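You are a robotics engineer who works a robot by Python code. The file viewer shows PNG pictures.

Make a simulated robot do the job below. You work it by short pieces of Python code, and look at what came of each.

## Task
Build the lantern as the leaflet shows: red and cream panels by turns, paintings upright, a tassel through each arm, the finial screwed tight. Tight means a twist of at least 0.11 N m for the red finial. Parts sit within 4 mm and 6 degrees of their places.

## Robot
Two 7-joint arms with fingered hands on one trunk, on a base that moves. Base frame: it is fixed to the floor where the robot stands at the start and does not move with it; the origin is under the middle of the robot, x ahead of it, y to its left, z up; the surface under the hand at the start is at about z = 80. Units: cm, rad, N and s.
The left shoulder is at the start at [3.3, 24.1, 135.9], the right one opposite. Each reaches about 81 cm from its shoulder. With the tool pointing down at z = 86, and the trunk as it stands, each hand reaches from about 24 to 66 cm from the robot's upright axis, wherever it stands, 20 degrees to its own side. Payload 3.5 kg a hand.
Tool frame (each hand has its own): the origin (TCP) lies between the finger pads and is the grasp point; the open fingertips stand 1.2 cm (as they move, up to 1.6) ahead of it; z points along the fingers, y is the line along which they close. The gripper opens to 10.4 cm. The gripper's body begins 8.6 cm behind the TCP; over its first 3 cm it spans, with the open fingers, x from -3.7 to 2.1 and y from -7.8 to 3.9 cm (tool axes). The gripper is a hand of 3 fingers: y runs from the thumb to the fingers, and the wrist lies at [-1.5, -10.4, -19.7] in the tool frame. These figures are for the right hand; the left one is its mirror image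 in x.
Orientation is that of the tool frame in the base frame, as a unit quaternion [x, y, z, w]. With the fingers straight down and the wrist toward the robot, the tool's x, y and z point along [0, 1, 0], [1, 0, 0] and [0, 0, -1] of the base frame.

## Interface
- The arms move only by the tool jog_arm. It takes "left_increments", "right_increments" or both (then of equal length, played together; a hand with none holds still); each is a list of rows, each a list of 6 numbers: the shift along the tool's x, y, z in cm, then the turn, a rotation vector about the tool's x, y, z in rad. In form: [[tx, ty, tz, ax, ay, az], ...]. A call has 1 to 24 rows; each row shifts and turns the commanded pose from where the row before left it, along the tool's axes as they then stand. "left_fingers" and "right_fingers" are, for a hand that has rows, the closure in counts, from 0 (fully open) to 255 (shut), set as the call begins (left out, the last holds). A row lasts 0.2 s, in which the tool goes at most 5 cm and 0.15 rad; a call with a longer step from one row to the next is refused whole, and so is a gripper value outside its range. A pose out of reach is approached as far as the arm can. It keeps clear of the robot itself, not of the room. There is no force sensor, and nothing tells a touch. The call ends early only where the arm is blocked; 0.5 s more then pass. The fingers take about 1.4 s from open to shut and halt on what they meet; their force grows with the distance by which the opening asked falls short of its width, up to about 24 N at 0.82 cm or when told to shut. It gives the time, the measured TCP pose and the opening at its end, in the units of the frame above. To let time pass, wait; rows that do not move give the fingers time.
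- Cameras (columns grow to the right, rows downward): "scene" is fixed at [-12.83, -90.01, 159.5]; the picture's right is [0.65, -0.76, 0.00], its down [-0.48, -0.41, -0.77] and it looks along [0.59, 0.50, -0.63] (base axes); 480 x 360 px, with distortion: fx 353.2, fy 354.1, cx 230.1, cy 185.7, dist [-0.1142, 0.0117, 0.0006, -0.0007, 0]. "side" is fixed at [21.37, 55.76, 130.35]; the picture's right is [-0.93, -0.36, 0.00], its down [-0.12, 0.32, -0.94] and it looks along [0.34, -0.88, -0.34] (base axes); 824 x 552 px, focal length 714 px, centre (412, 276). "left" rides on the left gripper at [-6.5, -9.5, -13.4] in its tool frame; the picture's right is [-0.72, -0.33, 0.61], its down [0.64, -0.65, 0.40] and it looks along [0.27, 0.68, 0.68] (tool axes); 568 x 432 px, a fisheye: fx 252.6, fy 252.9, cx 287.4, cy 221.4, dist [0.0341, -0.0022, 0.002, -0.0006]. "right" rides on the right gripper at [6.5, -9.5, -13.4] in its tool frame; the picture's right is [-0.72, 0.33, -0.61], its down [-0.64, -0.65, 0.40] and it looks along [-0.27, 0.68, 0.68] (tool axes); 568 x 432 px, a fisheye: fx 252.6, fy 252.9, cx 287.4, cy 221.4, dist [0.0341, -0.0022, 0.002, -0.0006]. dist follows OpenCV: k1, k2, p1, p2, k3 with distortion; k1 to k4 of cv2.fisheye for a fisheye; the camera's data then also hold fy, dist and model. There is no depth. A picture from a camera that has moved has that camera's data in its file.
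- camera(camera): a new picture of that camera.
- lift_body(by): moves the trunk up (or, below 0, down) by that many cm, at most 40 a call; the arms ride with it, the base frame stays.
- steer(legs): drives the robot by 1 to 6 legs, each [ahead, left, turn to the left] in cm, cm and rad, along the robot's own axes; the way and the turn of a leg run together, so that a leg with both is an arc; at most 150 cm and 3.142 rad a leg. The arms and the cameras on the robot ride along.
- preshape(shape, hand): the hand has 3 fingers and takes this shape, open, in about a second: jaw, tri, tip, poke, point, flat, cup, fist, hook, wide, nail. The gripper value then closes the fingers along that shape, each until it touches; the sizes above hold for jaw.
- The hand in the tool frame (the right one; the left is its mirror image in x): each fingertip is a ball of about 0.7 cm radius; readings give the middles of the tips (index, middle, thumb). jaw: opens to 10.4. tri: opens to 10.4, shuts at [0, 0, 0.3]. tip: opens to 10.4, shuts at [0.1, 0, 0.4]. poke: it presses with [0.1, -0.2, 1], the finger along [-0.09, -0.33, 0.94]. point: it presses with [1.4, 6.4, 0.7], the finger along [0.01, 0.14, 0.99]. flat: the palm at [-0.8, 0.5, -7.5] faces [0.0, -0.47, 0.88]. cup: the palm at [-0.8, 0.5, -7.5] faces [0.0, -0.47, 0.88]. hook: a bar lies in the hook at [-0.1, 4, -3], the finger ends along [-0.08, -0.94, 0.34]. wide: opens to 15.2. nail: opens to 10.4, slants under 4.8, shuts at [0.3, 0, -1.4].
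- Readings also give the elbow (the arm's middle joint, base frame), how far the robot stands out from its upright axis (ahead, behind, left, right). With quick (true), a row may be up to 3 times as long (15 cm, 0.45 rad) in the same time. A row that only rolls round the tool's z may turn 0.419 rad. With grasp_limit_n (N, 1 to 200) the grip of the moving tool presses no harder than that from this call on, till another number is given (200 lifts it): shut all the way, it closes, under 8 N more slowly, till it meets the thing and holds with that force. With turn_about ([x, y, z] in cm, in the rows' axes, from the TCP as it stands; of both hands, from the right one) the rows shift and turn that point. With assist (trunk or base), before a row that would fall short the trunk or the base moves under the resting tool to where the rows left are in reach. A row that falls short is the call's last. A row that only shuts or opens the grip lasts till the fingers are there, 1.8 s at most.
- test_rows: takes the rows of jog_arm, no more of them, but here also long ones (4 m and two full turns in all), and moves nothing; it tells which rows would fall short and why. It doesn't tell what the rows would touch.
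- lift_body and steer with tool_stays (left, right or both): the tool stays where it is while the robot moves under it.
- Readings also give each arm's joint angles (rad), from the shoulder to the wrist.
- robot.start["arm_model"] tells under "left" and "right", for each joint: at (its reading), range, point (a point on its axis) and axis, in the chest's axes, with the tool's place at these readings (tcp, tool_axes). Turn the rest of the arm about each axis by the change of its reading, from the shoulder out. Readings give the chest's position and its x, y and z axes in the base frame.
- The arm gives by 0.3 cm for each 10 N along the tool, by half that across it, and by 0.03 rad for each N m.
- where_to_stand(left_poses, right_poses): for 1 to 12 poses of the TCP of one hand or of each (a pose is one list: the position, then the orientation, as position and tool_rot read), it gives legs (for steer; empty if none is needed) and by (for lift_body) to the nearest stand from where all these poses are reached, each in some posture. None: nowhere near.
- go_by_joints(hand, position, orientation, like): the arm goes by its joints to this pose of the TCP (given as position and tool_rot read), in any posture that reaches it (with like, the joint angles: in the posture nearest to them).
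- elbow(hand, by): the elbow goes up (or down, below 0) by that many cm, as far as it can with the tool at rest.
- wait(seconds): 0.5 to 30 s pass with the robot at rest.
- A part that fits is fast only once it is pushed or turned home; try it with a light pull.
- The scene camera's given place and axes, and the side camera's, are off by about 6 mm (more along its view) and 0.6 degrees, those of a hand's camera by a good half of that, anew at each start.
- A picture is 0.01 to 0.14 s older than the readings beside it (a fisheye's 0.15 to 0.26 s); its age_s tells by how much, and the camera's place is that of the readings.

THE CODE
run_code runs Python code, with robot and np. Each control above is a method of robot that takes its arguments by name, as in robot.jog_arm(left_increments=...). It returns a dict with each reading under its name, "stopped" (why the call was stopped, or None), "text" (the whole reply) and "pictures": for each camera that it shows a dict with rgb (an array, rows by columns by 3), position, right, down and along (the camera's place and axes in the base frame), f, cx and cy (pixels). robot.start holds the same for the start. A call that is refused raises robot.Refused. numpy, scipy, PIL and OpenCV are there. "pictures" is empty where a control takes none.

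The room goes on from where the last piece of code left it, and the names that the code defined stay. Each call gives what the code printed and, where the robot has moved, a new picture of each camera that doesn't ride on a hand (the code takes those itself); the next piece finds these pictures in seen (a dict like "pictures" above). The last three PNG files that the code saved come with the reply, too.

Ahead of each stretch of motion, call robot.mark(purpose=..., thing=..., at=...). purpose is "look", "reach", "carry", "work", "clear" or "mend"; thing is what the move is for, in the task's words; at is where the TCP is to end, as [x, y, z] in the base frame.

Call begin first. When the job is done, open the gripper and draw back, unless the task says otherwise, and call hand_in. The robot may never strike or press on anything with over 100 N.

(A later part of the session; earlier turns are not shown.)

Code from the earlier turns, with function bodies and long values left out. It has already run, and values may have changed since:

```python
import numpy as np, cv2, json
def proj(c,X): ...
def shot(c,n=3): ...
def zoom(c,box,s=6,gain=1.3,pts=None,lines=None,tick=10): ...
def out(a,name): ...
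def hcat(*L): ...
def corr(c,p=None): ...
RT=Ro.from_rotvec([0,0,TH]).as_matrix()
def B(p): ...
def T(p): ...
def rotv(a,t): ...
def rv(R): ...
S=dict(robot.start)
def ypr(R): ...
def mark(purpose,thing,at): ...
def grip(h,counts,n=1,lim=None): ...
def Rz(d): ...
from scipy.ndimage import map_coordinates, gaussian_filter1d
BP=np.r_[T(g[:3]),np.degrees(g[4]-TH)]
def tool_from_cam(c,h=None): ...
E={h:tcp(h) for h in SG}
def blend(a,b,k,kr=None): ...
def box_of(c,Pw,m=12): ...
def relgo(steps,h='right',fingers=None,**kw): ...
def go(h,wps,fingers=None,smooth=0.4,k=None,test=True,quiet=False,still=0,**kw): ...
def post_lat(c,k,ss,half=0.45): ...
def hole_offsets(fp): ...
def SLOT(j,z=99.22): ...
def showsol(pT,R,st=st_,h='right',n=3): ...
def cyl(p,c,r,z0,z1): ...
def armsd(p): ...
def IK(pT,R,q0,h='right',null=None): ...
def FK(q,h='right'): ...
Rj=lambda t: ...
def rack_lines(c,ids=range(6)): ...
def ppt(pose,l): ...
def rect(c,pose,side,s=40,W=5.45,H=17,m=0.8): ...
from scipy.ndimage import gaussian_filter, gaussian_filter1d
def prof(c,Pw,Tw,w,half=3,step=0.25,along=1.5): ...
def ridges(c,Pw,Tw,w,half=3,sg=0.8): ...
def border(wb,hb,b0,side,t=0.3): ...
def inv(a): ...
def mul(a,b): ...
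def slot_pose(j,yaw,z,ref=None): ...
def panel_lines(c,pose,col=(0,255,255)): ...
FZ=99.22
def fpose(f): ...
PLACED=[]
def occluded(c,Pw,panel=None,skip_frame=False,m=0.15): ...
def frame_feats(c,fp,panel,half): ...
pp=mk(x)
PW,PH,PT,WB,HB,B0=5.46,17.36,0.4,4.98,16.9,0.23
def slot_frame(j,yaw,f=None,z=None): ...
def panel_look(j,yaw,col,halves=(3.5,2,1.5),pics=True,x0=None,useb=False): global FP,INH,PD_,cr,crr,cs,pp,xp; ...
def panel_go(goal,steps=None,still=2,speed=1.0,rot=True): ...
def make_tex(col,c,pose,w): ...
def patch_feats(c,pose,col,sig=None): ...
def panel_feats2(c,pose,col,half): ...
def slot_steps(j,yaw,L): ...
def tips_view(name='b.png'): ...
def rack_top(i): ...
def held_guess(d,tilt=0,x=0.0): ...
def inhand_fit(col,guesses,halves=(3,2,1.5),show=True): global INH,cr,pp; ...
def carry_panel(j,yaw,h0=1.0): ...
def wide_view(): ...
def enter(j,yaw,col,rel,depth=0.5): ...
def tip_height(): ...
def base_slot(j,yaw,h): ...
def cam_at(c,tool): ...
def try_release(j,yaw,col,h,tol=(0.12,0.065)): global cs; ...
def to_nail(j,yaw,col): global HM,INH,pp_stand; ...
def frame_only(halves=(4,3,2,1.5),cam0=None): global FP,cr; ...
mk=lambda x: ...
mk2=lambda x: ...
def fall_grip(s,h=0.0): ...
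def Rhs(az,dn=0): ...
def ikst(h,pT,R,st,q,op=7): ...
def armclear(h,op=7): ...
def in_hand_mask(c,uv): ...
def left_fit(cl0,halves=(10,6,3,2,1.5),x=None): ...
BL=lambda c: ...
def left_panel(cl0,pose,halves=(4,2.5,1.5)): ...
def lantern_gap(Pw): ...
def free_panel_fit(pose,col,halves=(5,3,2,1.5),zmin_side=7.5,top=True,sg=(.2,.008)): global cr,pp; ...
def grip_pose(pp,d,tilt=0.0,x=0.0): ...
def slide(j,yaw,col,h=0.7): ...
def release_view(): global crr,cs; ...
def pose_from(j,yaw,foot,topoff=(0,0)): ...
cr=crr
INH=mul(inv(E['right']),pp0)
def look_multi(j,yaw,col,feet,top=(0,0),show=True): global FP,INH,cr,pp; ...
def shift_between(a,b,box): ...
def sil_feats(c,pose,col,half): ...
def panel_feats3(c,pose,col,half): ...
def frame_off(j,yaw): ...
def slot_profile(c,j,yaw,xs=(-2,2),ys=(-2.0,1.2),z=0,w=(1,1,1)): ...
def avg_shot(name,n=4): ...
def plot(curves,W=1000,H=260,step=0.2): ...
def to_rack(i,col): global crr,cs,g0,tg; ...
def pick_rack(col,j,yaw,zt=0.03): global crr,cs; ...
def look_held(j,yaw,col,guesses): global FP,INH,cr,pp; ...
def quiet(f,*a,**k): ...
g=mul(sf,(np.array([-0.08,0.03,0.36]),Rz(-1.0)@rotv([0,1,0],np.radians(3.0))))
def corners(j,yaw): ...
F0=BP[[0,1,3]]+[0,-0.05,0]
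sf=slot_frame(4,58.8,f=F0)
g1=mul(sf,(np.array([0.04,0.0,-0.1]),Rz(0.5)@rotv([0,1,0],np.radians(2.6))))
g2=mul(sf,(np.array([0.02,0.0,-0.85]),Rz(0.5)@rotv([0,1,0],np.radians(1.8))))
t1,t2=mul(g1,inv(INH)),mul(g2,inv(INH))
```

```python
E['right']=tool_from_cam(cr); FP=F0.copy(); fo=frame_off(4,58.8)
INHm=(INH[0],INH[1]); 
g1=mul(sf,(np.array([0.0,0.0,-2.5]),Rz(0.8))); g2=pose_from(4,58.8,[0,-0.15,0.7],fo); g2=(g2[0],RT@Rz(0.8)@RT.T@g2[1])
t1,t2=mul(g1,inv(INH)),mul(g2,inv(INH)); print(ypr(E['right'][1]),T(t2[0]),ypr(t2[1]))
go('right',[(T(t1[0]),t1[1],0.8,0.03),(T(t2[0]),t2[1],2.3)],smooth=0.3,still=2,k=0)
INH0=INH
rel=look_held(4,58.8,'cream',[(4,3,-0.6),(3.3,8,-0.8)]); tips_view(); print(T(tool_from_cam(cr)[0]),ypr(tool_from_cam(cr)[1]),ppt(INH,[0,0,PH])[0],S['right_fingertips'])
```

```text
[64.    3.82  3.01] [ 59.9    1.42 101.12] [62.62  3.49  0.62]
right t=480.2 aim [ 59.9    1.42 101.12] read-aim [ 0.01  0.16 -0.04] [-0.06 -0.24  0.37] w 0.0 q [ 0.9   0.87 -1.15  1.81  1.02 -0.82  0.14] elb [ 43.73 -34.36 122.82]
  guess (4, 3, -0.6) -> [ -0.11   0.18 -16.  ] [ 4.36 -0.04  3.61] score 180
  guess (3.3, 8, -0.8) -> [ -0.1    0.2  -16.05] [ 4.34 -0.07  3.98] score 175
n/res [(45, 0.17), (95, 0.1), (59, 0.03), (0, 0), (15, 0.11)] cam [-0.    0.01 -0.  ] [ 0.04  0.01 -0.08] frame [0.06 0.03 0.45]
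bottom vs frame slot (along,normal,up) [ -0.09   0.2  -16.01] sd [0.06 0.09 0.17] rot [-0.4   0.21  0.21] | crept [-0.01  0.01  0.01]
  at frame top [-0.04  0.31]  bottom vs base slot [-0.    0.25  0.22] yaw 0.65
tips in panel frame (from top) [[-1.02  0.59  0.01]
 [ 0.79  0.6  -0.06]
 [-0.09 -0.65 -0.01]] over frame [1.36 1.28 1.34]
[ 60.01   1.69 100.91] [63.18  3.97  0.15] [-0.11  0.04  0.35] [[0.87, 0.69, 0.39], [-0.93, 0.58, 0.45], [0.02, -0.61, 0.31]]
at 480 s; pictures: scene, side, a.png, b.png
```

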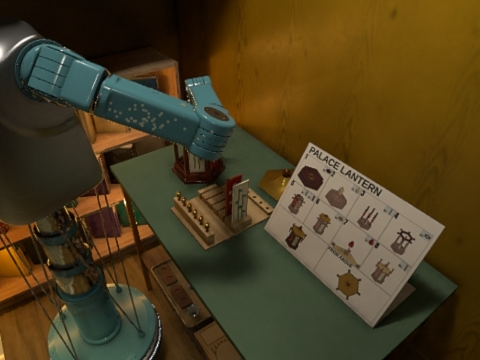

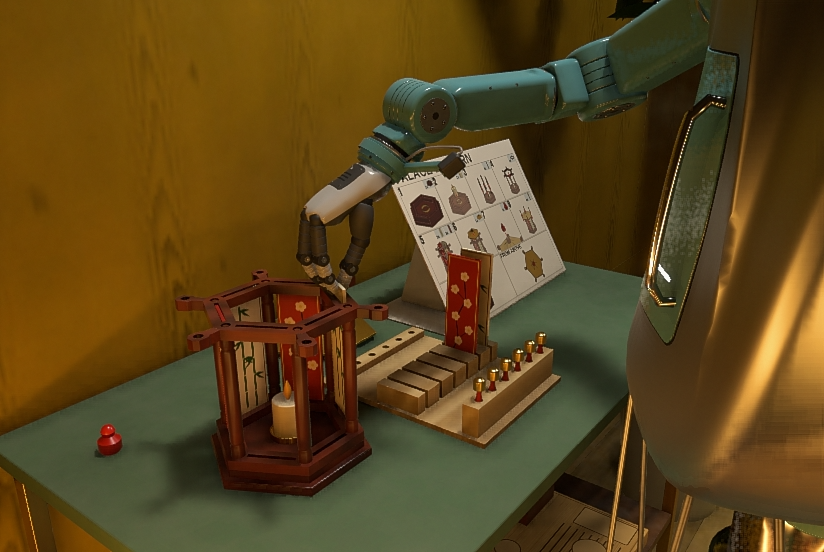

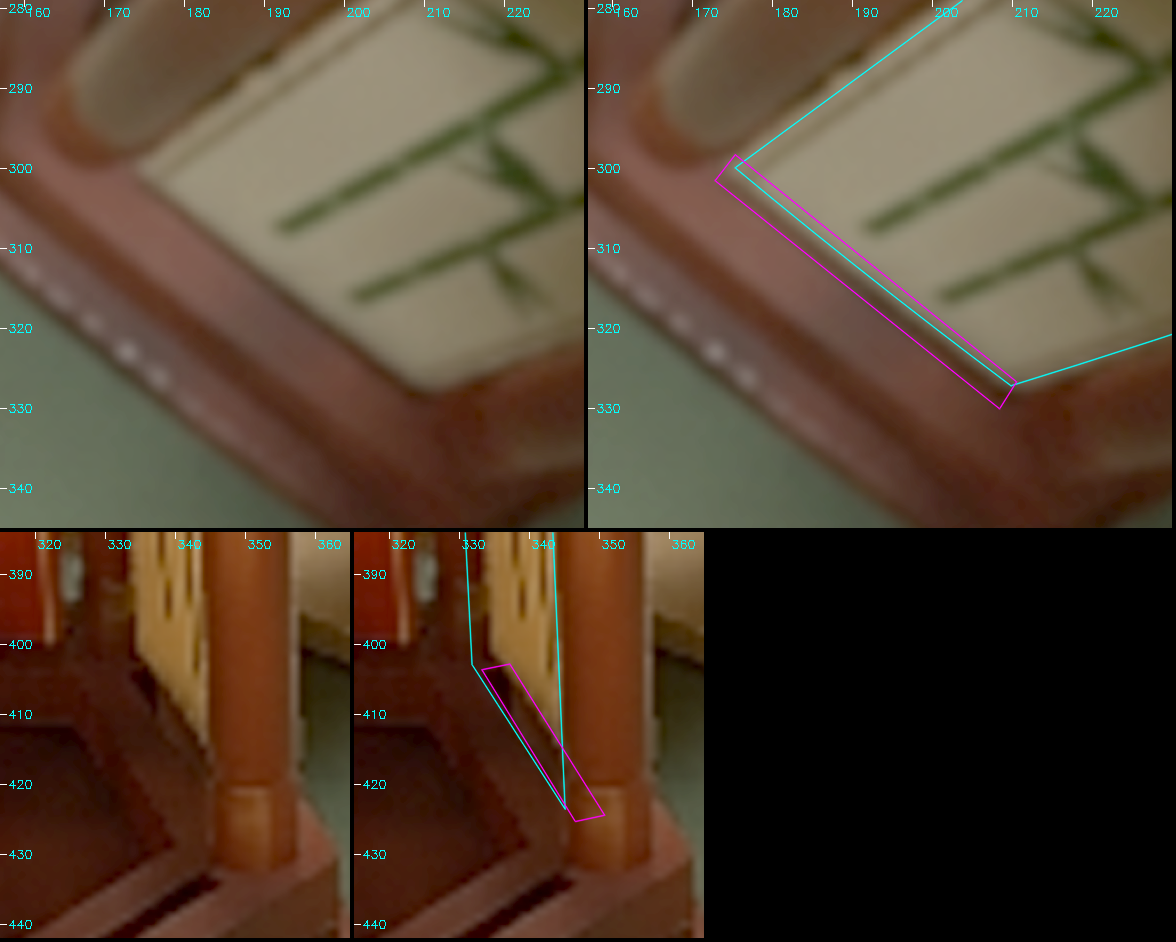

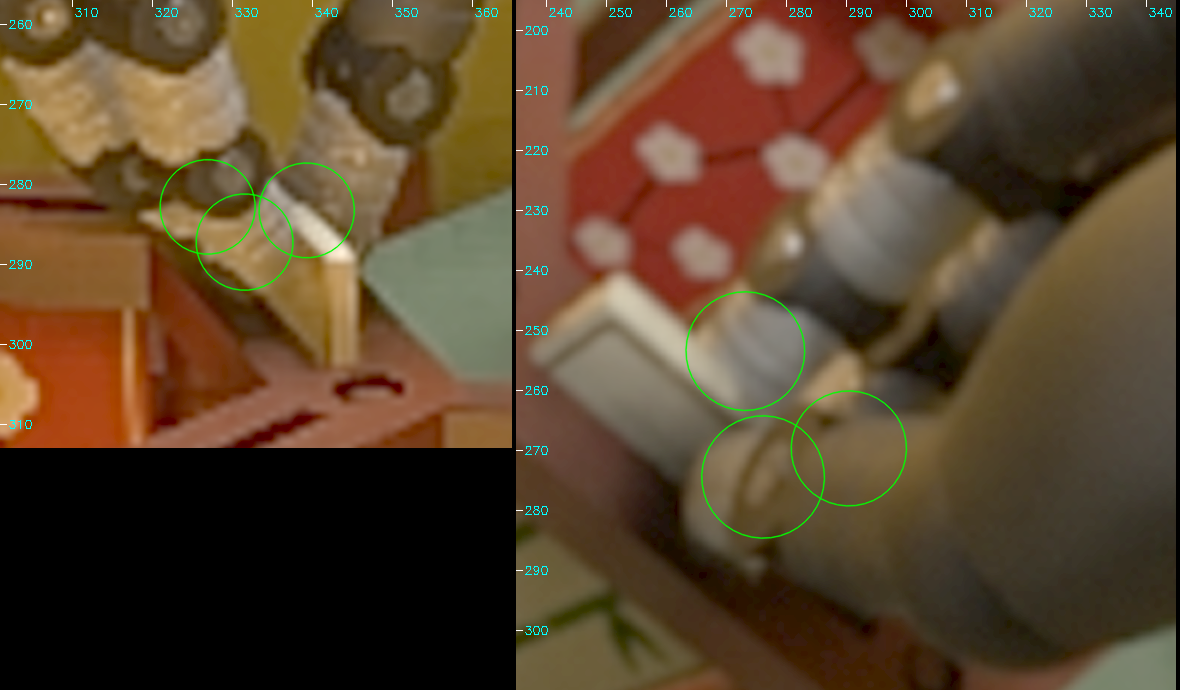

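```python
def sil_feats(c,pose,col,half):
    ol=(c['position']-pose[0])@pose[1]; sx=np.sign(ol[0]); sy=np.sign(ol[1]); O=[[],[],[]]
    img=c['rgb'].astype(float); ch=(img[...,0]-1.25*img[...,1]) if col=='red' else (img[...,2]+0.3*img[...,1]-0.3*img[...,0]); ch=gaussian_filter(ch,0.5)
    ch2=gaussian_filter(img[...,1],0.5) if col=='cream' else ch
    ctr=lambda z:np.array([0,0,z]); Z=np.arange(0.5,17.0,0.5)
    E_=[(np.array([-sx*PW/2,sy*PT/2,z]),np.array([0,0,1.]),ctr(z)) for z in Z]+[(np.array([sx*PW/2,-sy*PT/2,z]),np.array([0,0,1.]),ctr(z)) for z in Z]
    E_+=[(np.array([sx*PW/2,y,0]),np.array([0,1.,0]),np.array([sx*PW/2,y,1.])) for y in (-0.06,-0.03,0,0.03,0.06)]
    E_+=[(np.array([x,sy*PT/2,0]),np.array([1.,0,0]),np.array([x,sy*PT/2,1.])) for x in np.arange(-2.2,2.3,0.3)]
    E_+=[(np.array([sx*PW/2,y,PH]),np.array([0,1.,0]),np.array([sx*PW/2,y,PH-1.])) for y in ()]
    PW_=ppt(pose,np.array([e[0] for e in E_])); oc=occluded(c,PW_,m=0.3); zz=T(PW_)[:,2]
    for (P_,t,q),o_,z in zip(E_,oc,zz):
        low=z<FZ+0.15
        if (low and (o_ or z>FZ-1.6)) or (not low and P_[2]>15.6): continue
        a,b,cc=proj(c,ppt(pose,np.array([P_,P_+0.1*t,q]))); d=(b-a)/np.linalg.norm(b-a); n=np.array([-d[1],d[0]]); n*=-np.sign((cc-a)@n)
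        s=np.arange(-half-1,half+1.01,0.1); v=map_coordinates(ch2 if low else ch,[a[1]+s*n[1],a[0]+s*n[0]],order=3,mode='nearest'); g=-np.gradient(v,0.1); g[:8]=0; g[-8:]=0
        k=np.argmax(g)
        if g[k]<(14 if low else 8) or k<=8 or k>=len(s)-9: continue
        w=np.maximum(g[max(k-8,0):k+9]-0.5*g[k],0); sk=(s[max(k-8,0):k+9]*w).sum()/w.sum()
        O[0].append(P_); O[1].append(a+sk*n); O[2].append(n)
    return [np.array(O[0]).reshape(-1,3),np.array(O[1]).reshape(-1,2),np.array(O[2]).reshape(-1,2)]
E['right']=tool_from_cam(cr); E['right']=(E['right'][0]+B([-0.05,-0.1,0.1]),E['right'][1])
rel=look_multi(4,58.8,'cream',[[0,-0.08,0.65],[0,0.0,0.5]],(0,0.05)); tips_view(); print(T(tool_from_cam(cr)[0]),ypr(tool_from_cam(cr)[1]),ppt(INH,[0,0,PH])[0],S['right_fingertips'])
```

```text
guess [0, -0.08, 0.65] -> [-0.18 -0.14  0.64] score 195
  guess [0, 0.0, 0.5] -> [-0.17 -0.14  0.64] score 194
n/res [(45, 0.23), (96, 0.11), (59, 0.09), (27, 0.15), (8, 0.11)] cam [ 0.03 -0.01 -0.01] [-0.01 -0.08 -0.06] frame [0.06 0.03 0.43]
bottom vs frame slot (along,normal,up) [ -0.26  -0.19 -15.61] sd [0.05 0.03 0.07] rot [-0.9   0.57  1.16] | crept [-0.01  0.02  0.03]
  at frame top [-0.11  0.05]  bottom vs base slot [-0.17 -0.14  0.63] yaw 1.58
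tips in panel frame (from top) [[-0.95  0.73 -0.27]
 [ 0.86  0.71 -0.33]
 [-0.04 -0.53 -0.29]] over frame [1.48 1.4  1.47]
[ 59.93   1.59 101.04] [63.01  3.61  0.43] [-0.04 -0.06  0.06] [[0.87, 0.69, 0.39], [-0.93, 0.58, 0.45], [0.02, -0.61, 0.31]]
at 480 s; pictures: a.png, b.png
```

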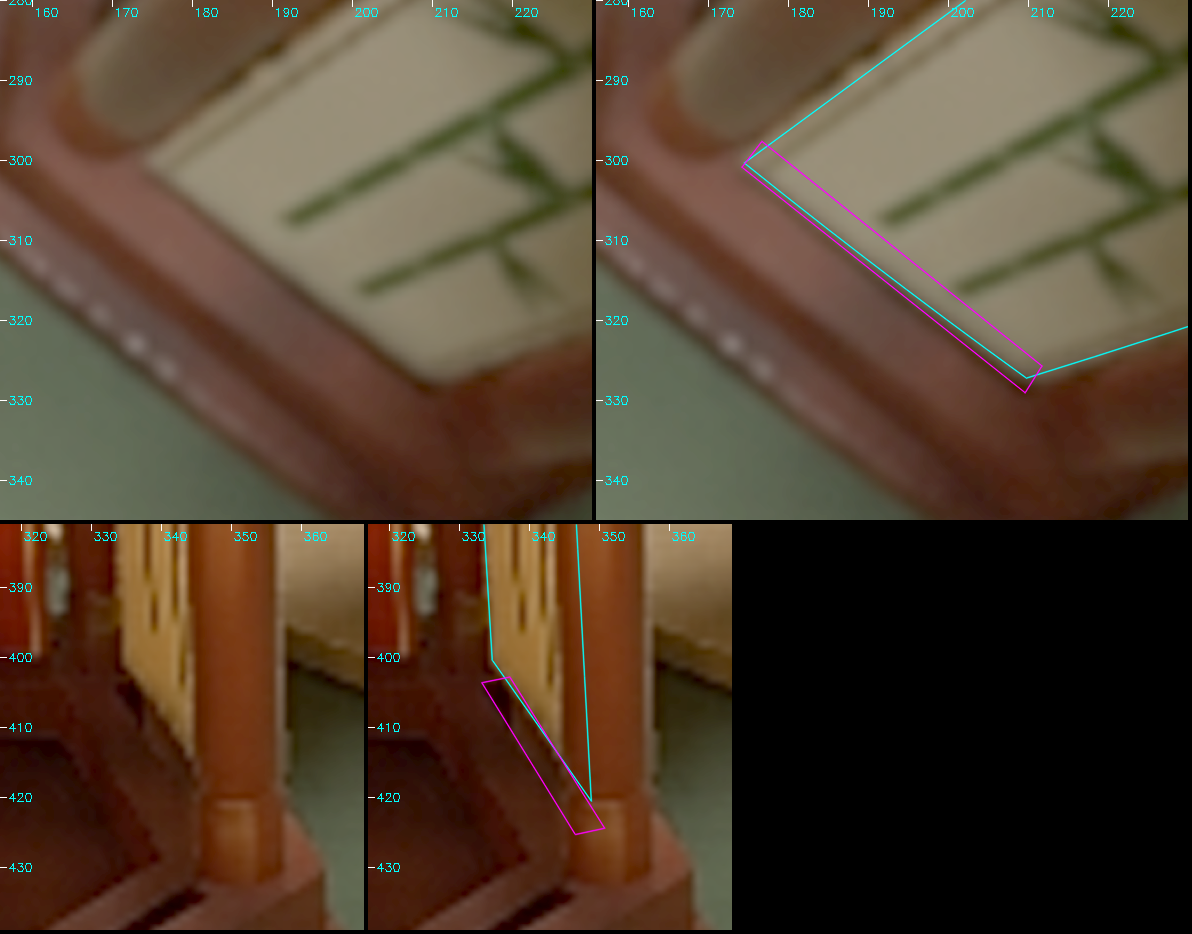

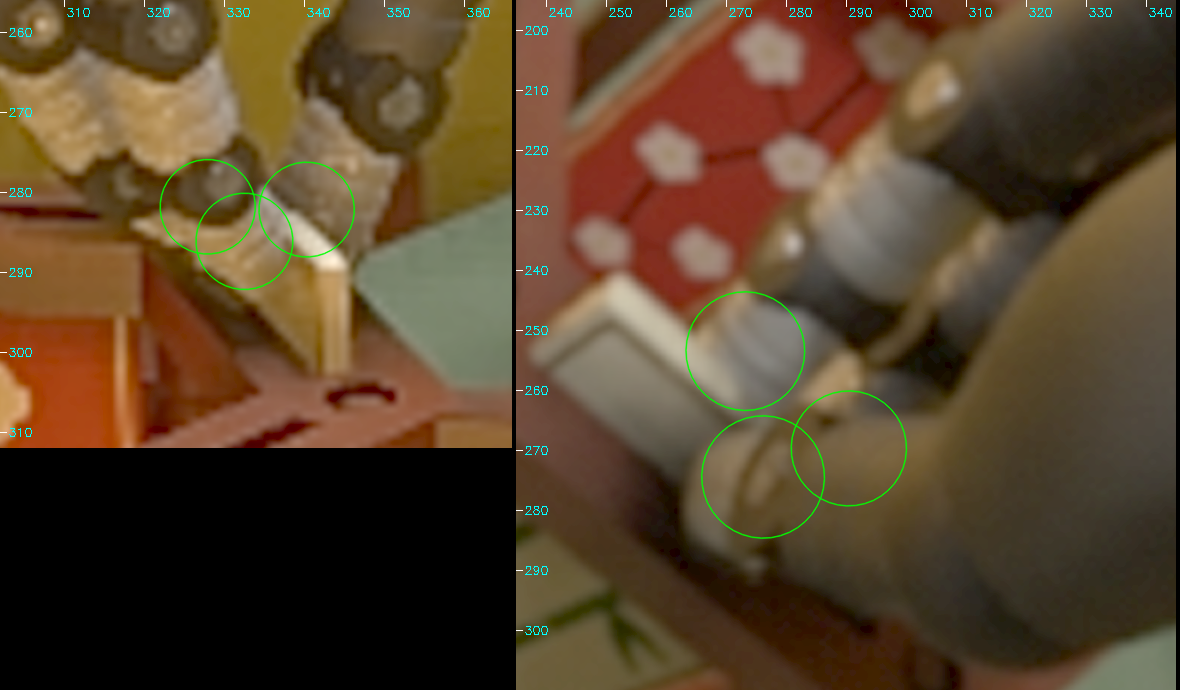

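```python
FPn=FP.copy(); FP=F0.copy(); fo=frame_off(4,58.8); FP=FPn
panel_go(pose_from(4,58.8,[0.02,-0.13,0.43],fo),still=2)
rel=look_multi(4,58.8,'cream',[[0,-0.13,0.43],[0,0.15,0.43],[0,-0.4,0.43]],(0,0.0)); print(T(tool_from_cam(cr)[0]),ypr(tool_from_cam(cr)[1]),ppt(INH,[0,0,PH])[0],S['right_fingertips'])
```

```text
right t=481.1 aim [ 59.87   1.42 100.84] read-aim [-0.01  0.01  0.09] [-0.3  -0.11  0.21] w 0.0 q [ 0.88  0.88 -1.15  1.84  0.97 -0.82  0.19] elb [ 43.23 -34.57 122.6 ]
  guess [0, -0.13, 0.43] -> [-0.01 -0.09  0.44] score 205
  guess [0, 0.15, 0.43] -> [-0.   -0.1   0.44] score 204
  guess [0, -0.4, 0.43] -> [ 0.01 -0.09  0.44] score 205
n/res [(41, 0.15), (94, 0.11), (64, 0.08), (28, 0.14), (10, 0.12)] cam [0. 0. 0.] [ 0.01 -0.01  0.03] frame [ 0.01 -0.05  0.27]
bottom vs frame slot (along,normal,up) [ -0.08  -0.05 -15.79] sd [0.05 0.03 0.07] rot [-0.08 -0.02 -0.41] | crept [ 0.   -0.   -0.01]
  at frame top [-0.08 -0.03]  bottom vs base slot [-0.02 -0.09  0.44] yaw -0.14
[ 59.84   1.42 100.87] [61.45  4.13 -0.19] [-0.02 -0.07  0.07] [[0.88, 0.65, 0.42], [-0.93, 0.58, 0.45], [0.02, -0.61, 0.31]]
at 481 s; pictures: scene, side, a.png
```

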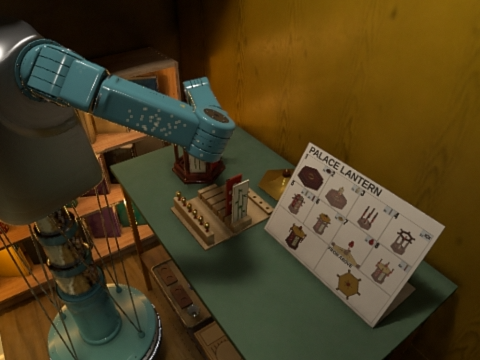

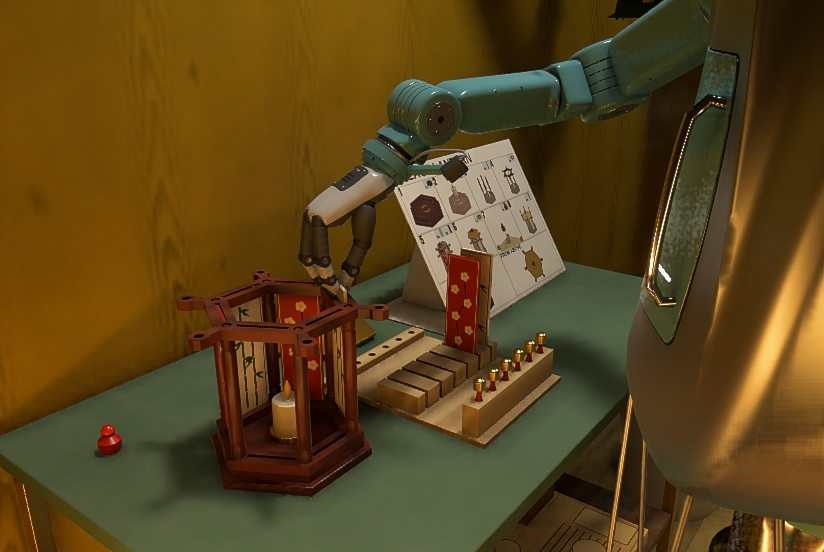

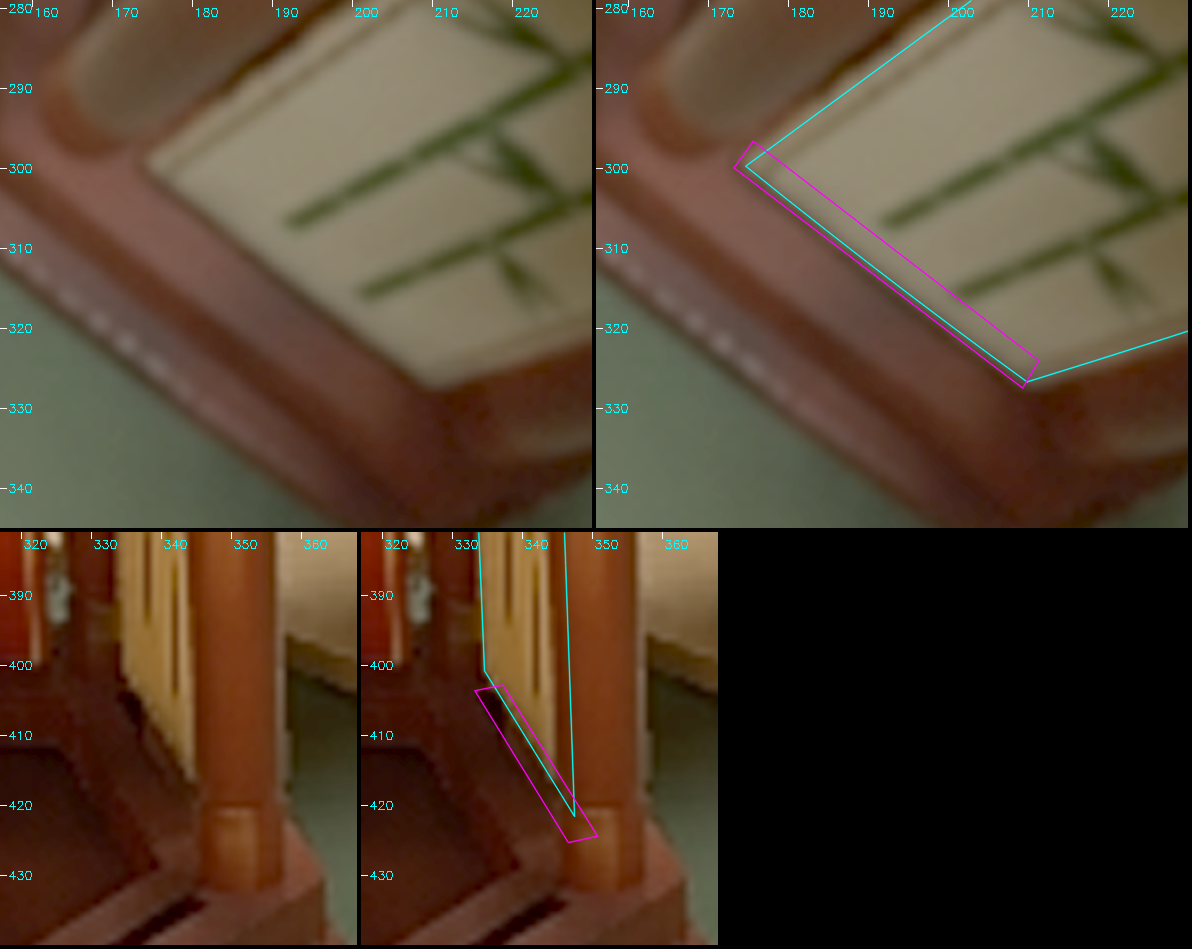

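```python
grip('right',222,n=1)
crr=corr(shot('right')); cs=corr(shot('side')); out(hcat(zoom(crr,(150,200,330,350),4,1.9),zoom(cs,(170,250,390,480),3,1.6)),'c.png')
```

```text
right t=482.4 width 1.34 [[0.58, 1.36, 0.37], [-1.1, 1.4, 0.37], [0.01, -1.36, 0.34]]
at 482 s; pictures: scene, side, c.png
```

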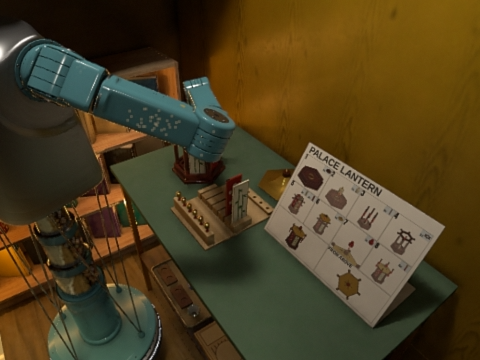

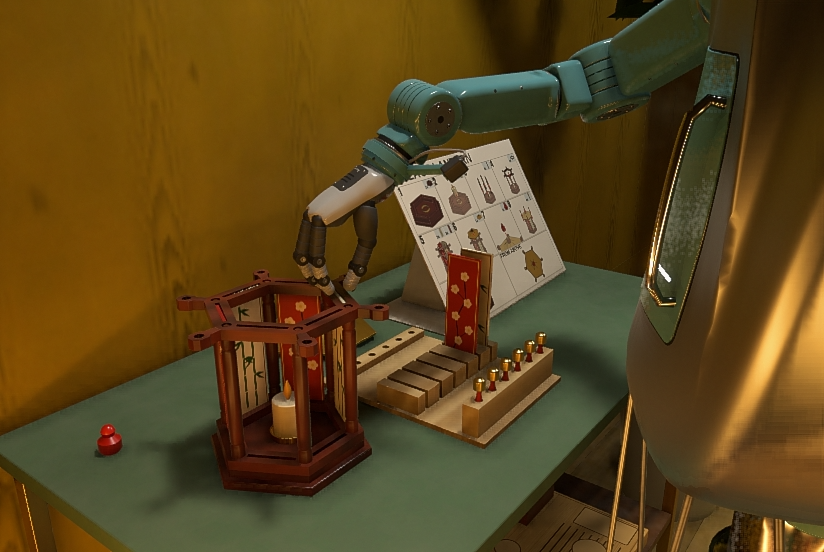

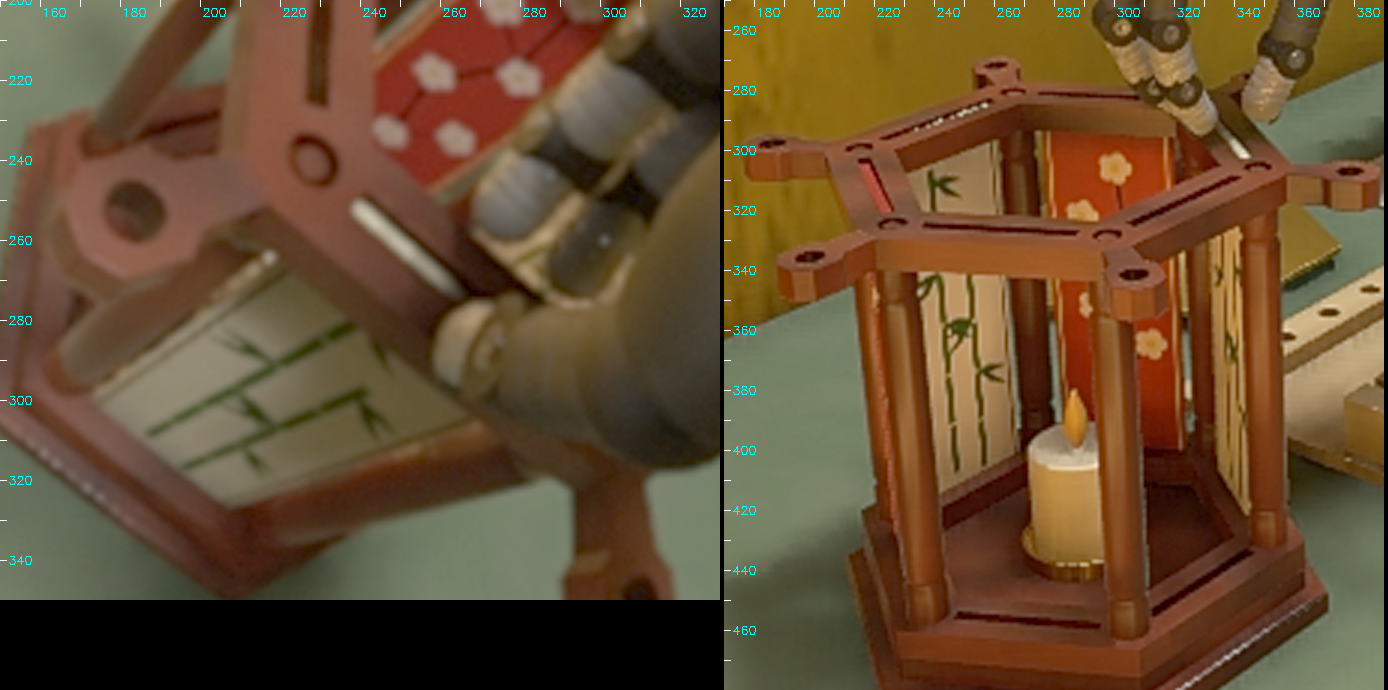

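```python
PLACED.append(4); to_rack(4,'red')
```

```text
right t=485.4 aim [ 58.02 -23.73  99.28] read-aim [ 0.15 -0.12  0.31] [-0.3   0.3  -0.04] w 1.97 q [ 0.64  1.36 -1.01  1.55  2.16 -0.95 -1.45] elb [ 35.62 -45.15 129.8 ]
[(34, 0.07), (47, 0.23)] cam [-0.13  0.04 -0.03] [-0.25 -0.18 -0.21] top [ 58.13 -24.03  97.51] axes [[1.0, 0.004, 0.003], [-0.004, 1.0, 0.026], [-0.003, -0.026, 1.0]]
tool [ 58.13 -24.04  99.23] [90.05  3.02  0.1 ] top in tool [-0.   -0.08  1.73] [[0.65, 1.71, 0.37], [-1.07, 1.67, 0.38], [-0.02, -1.79, 0.21]]
at 485 s; pictures: scene, side, a.png
```

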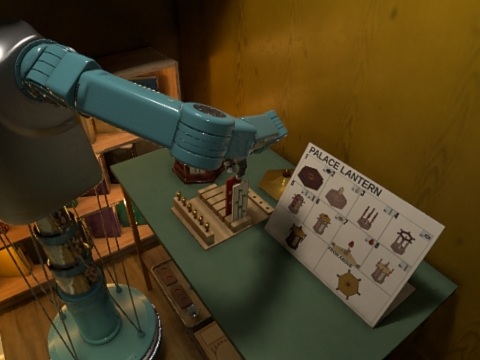

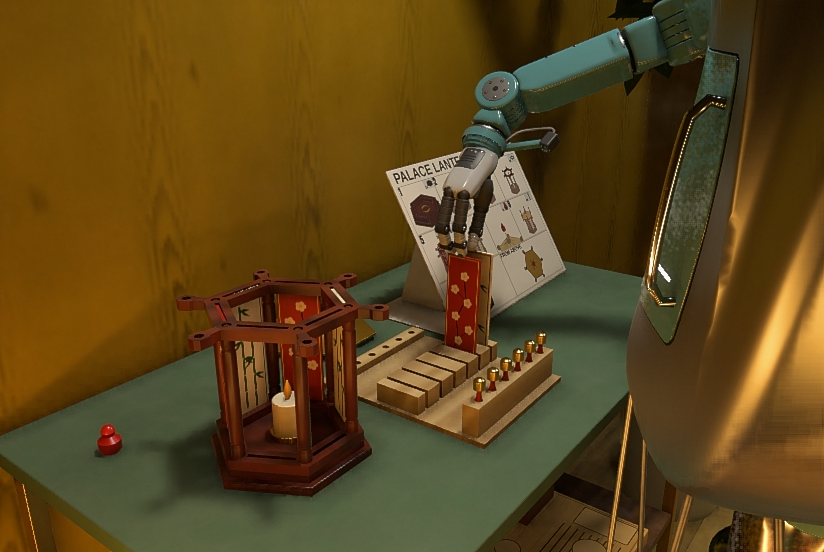

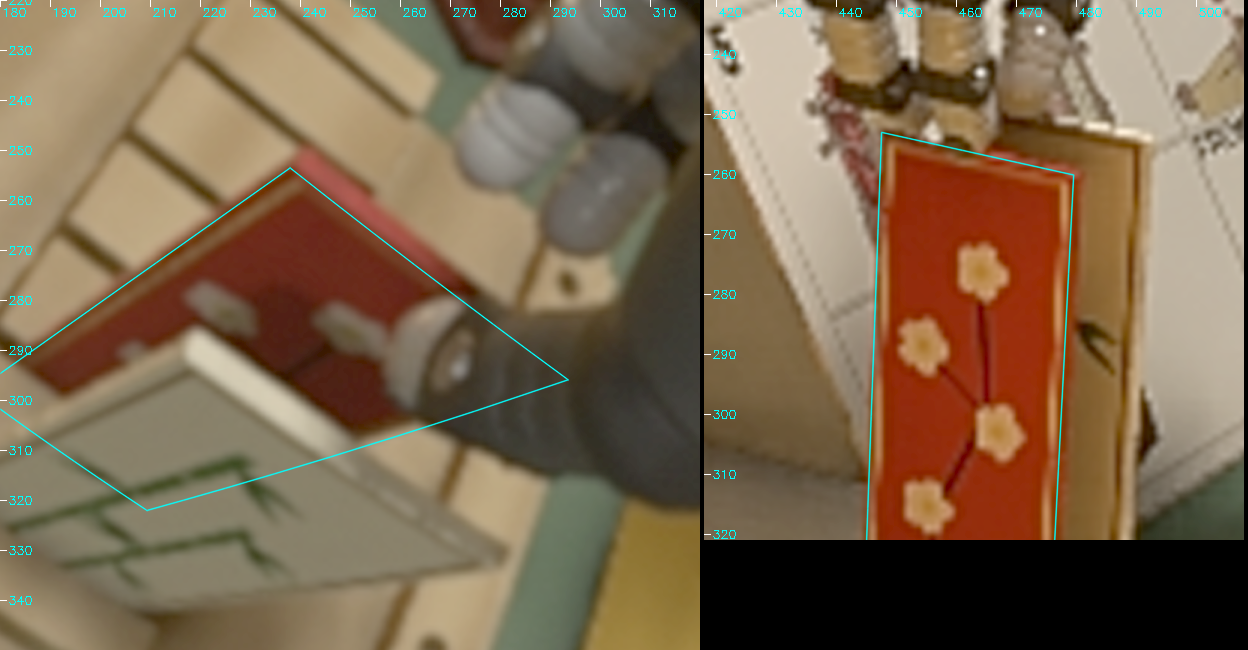

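```python
def pick_rack(col,j,yaw,zt=-0.05,counts=251):
    global crr,cs
    tv=tool_from_cam(cr); E['right']=tv; t=ppt(mul(inv(tv),pp),[0,0,PH])[0]; d=T(tv[1]@(t-[0,0,zt]))
    go('right',[(T(tv[0])+d,None,1.2)],smooth=0.2,still=0,k=0)
    grip('right',counts,n=2)
    mark('carry',col+' panel',T(mul(slot_frame(j,yaw,z=FZ+1.0),inv(held_guess(0,0)))[0]))
    p=T(E['right'][0])
    go('right',[(p+[0,0,1.5],None,1.0),(p+[0,0.1,5],None,2.2)],still=1,k=0)
    crr=corr(shot('right')); cs=corr(shot('side'))
    inhand_fit(col,[held_guess(0,t) for t in (-3,0,3,6)],halves=(2,1.5,1.2)); print(S['right_fingertips'],T(pp[0]),T(pp[1][:,2]))
    out(hcat(zoom(cr,(160,200,340,360),4,1.8,lines=panel_lines(cr,pp)),zoom(cs,box_of(cs,ppt(pp,[[0,0,0],[0,0,PH]]),30),4,1.6,lines=panel_lines(cs,pp))),'a.png')
pick_rack('red',3,-1.2)
```

```text
right t=486.4 aim [ 58.13 -24.02  97.46] read-aim [-0.07  0.14  0.23] [ 0.3   0.11 -0.1 ] w 1.97 q [ 0.67  1.34 -1.09  1.51  2.19 -0.92 -1.5 ] elb [ 36.22 -44.8  128.98]
right t=487.9 width 0.17 [[0.62, 0.48, 0.33], [-1.08, 0.59, 0.35], [0.1, -0.75, 0.22]]
right t=489.5 aim [ 58.13 -23.92 102.46] read-aim [-0.1   0.08  0.19] [ 0.17  0.21 -0.09] w 0.08 q [ 0.72  1.42 -1.04  1.61  2.17 -0.98 -1.39] elb [ 35.58 -46.08 131.6 ]
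102 [(44, 0.06), (61, 0.07)] top in tool [-0.15 -0.07 -0.12] foot [-0.28 -1.83 17.15] rot [ 5.82 -0.39 -0.54]
[[0.62, 0.47, 0.47], [-1.17, 0.63, 0.36], [-0.06, -0.68, 0.21]] [ 58.03 -24.79  85.37] [-0.    0.05  1.  ]
at 490 s; pictures: scene, side, a.png
```

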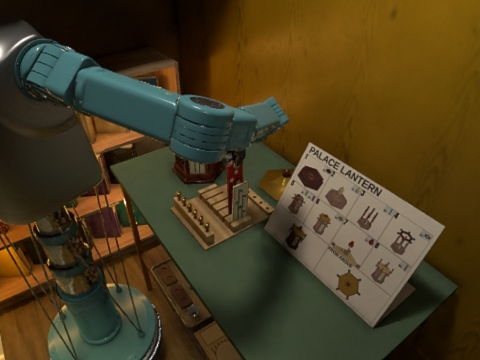

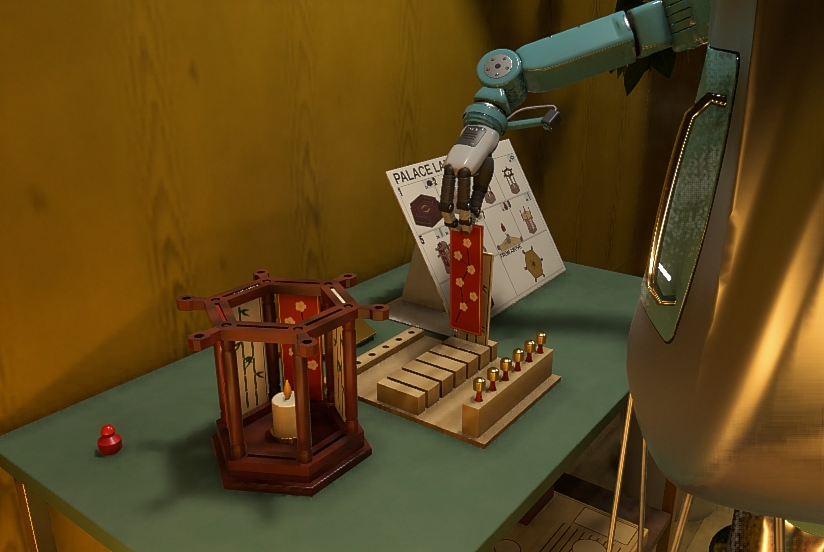

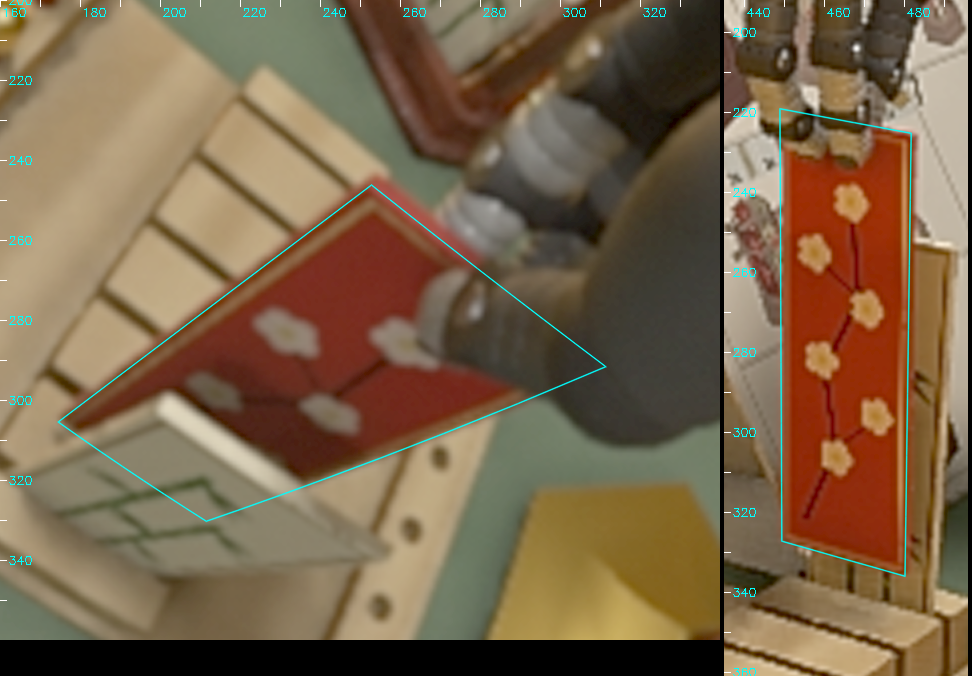

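```python
FP=F0.copy()
E['right']=blend(E['right'],tool_from_cam(cr),0.5); INH0=INH
carry_panel(3,-1.2)
rel=look_held(3,-1.2,'red',[(5.8,-0.5,-0.4),(4.2,2,-0.4),(5,-4,-0.4)]); print(S['right_fingertips'],ppt(INH,[0,0,PH])[0])
```

```text
[ 56.68   7.48 117.47] [-1.74  5.81  0.42]
right t=494.0 aim [ 56.68   7.48 117.47] read-aim [-0.06 -0.01  0.3 ] [ 0.48 -0.46  0.04] w 0.12 q [ 1.4   0.45 -1.32  2.04  0.69 -1.96  1.69] elb [ 50.21 -20.71 130.45]
  guess (5.8, -0.5, -0.4) -> [-0.3   0.13  1.43] [ 5.95 -0.22 -1.36] score 260
  guess (4.2, 2, -0.4) -> [-0.3   0.14  1.42] [ 5.94 -0.23 -1.34] score 259
  guess (5, -4, -0.4) -> [-0.3   0.13  1.43] [ 5.93 -0.23 -1.41] score 267
n/res [(66, 0.25), (104, 0.14), (72, 0.07), (84, 0.12), (20, 0.16)] cam [ 0.03 -0.   -0.02] [ 0.01 -0.02  0.01] frame [ 0.01 -0.05  0.22]
bottom vs frame slot (along,normal,up) [-0.29  0.14  1.42] sd [0.03 0.03 0.02] rot [0.22 0.53 0.69] | crept [-0.01  0.01  0.03]
[[0.59, 0.48, 0.3], [-1.17, 0.63, 0.36], [0.0, -0.79, 0.17]] [-0.13 -0.18 -0.14]
at 494 s; pictures: scene, side, a.png
```

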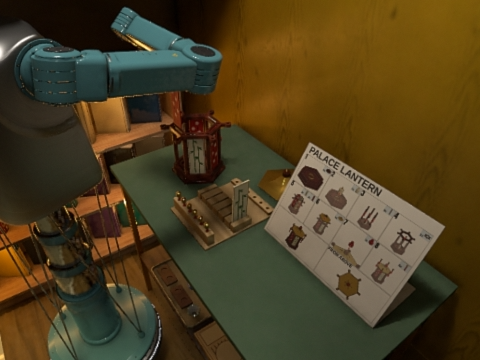

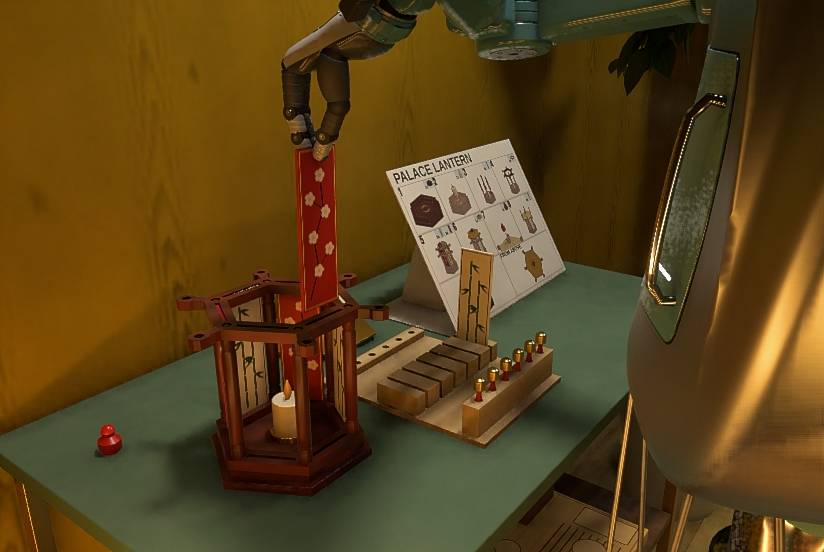

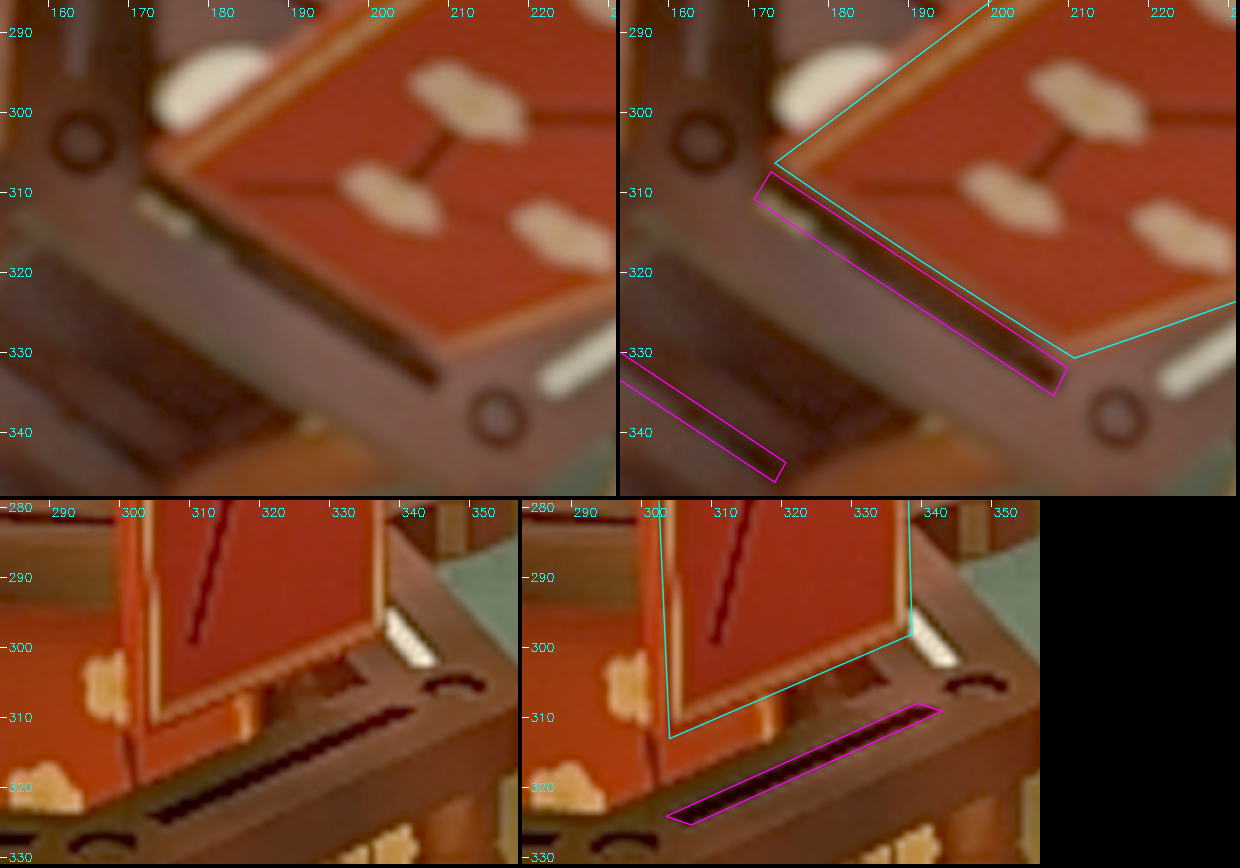

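```python
panel_go(slot_frame(3,-1.2,z=FZ+0.3),still=1)
rel=panel_look(3,-1.2,'red')
```

```text
right t=495.1 aim [ 56.8    7.43 116.76] read-aim [-0.25  0.09 -0.27] [ 0.11  0.11 -0.22] w 0.11 q [ 1.45  0.45 -1.43  2.03  0.73 -1.92  1.77] elb [ 50.51 -20.4  131.81]
n/res [(68, 0.23), (90, 0.16), (72, 0.05), (79, 0.09), (20, 0.22)] cam [-0.11 -0.01  0.05] [-0.11  0.01  0.22] frame [-0.01 -0.05  0.26]
bottom vs frame slot (along,normal,up) [-0.11  0.04  0.09] sd [0.03 0.03 0.02] rot [-0.16  0.27 -0.55] | crept [0.01 0.02 0.1 ]
at 495 s; pictures: scene, side, a.png
```

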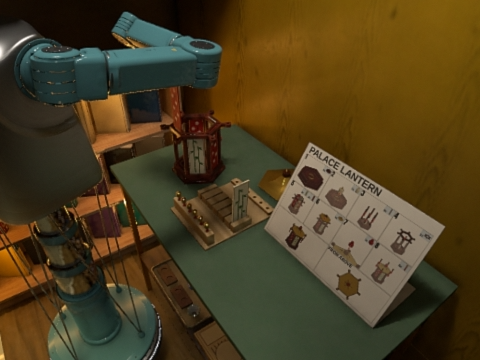

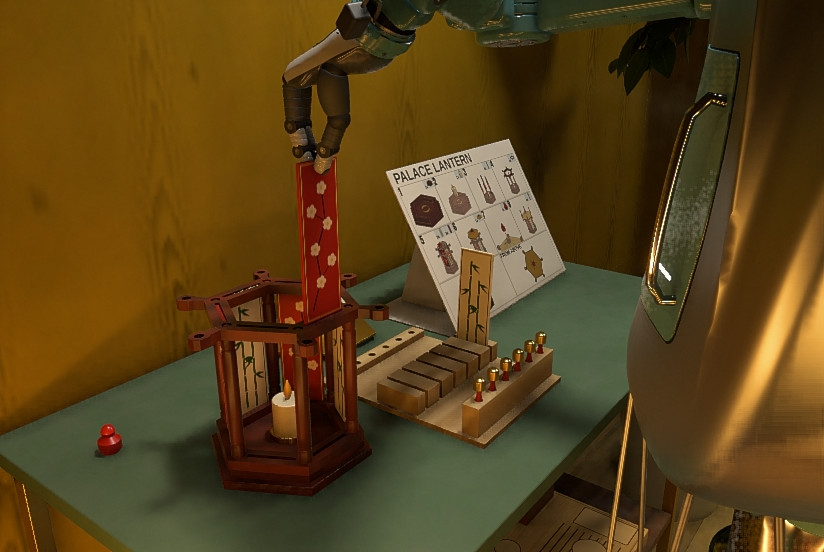

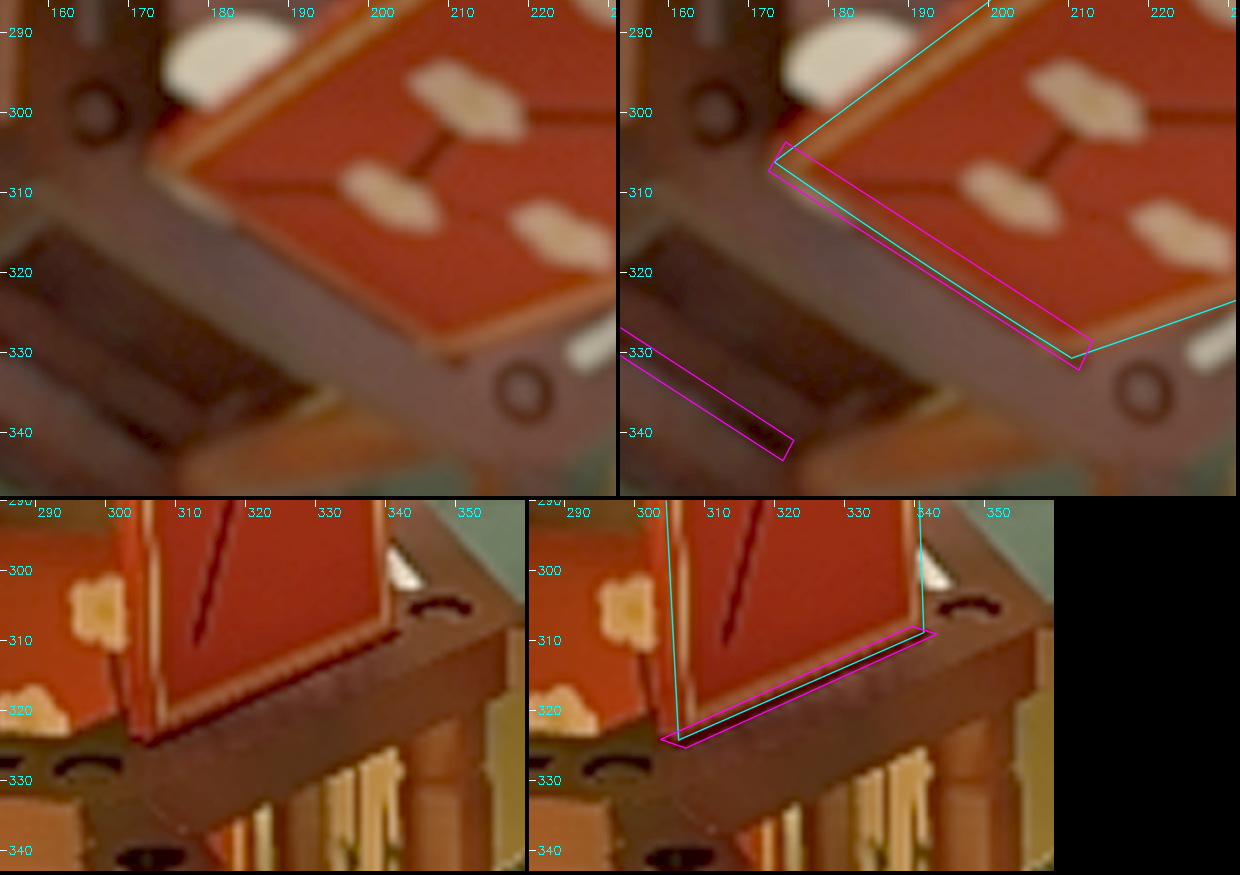

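```python
rel=enter(3,-1.2,'red',(rel[0]*[0.9,0.8,1],rel[1]))
```

```text
right t=496.1 aim [ 56.76   7.39 116.06] read-aim [-0.16 -0.15  0.44] w 0.08 [[0.5, 0.34, 0.28], [-1.04, 0.52, 0.28], [0.0, -0.79, 0.17]]
n/res [(69, 0.24), (91, 0.12), (71, 0.06), (83, 0.1), (22, 0.23)] cam [ 0.17 -0.17 -0.19] [0.04 0.15 0.21] frame [-0.01 -0.03  0.14]
bottom vs frame slot (along,normal,up) [ 0.12  0.25 -0.02] sd [0.03 0.03 0.02] rot [ 1.07 -0.17 -1.4 ] | crept [-0.12  0.2  -0.13]
  at frame top [0.12 0.25]  bottom vs base slot [ 0.17  0.25 16.22] yaw -1.26
at 496 s; pictures: scene, side, a.png
```

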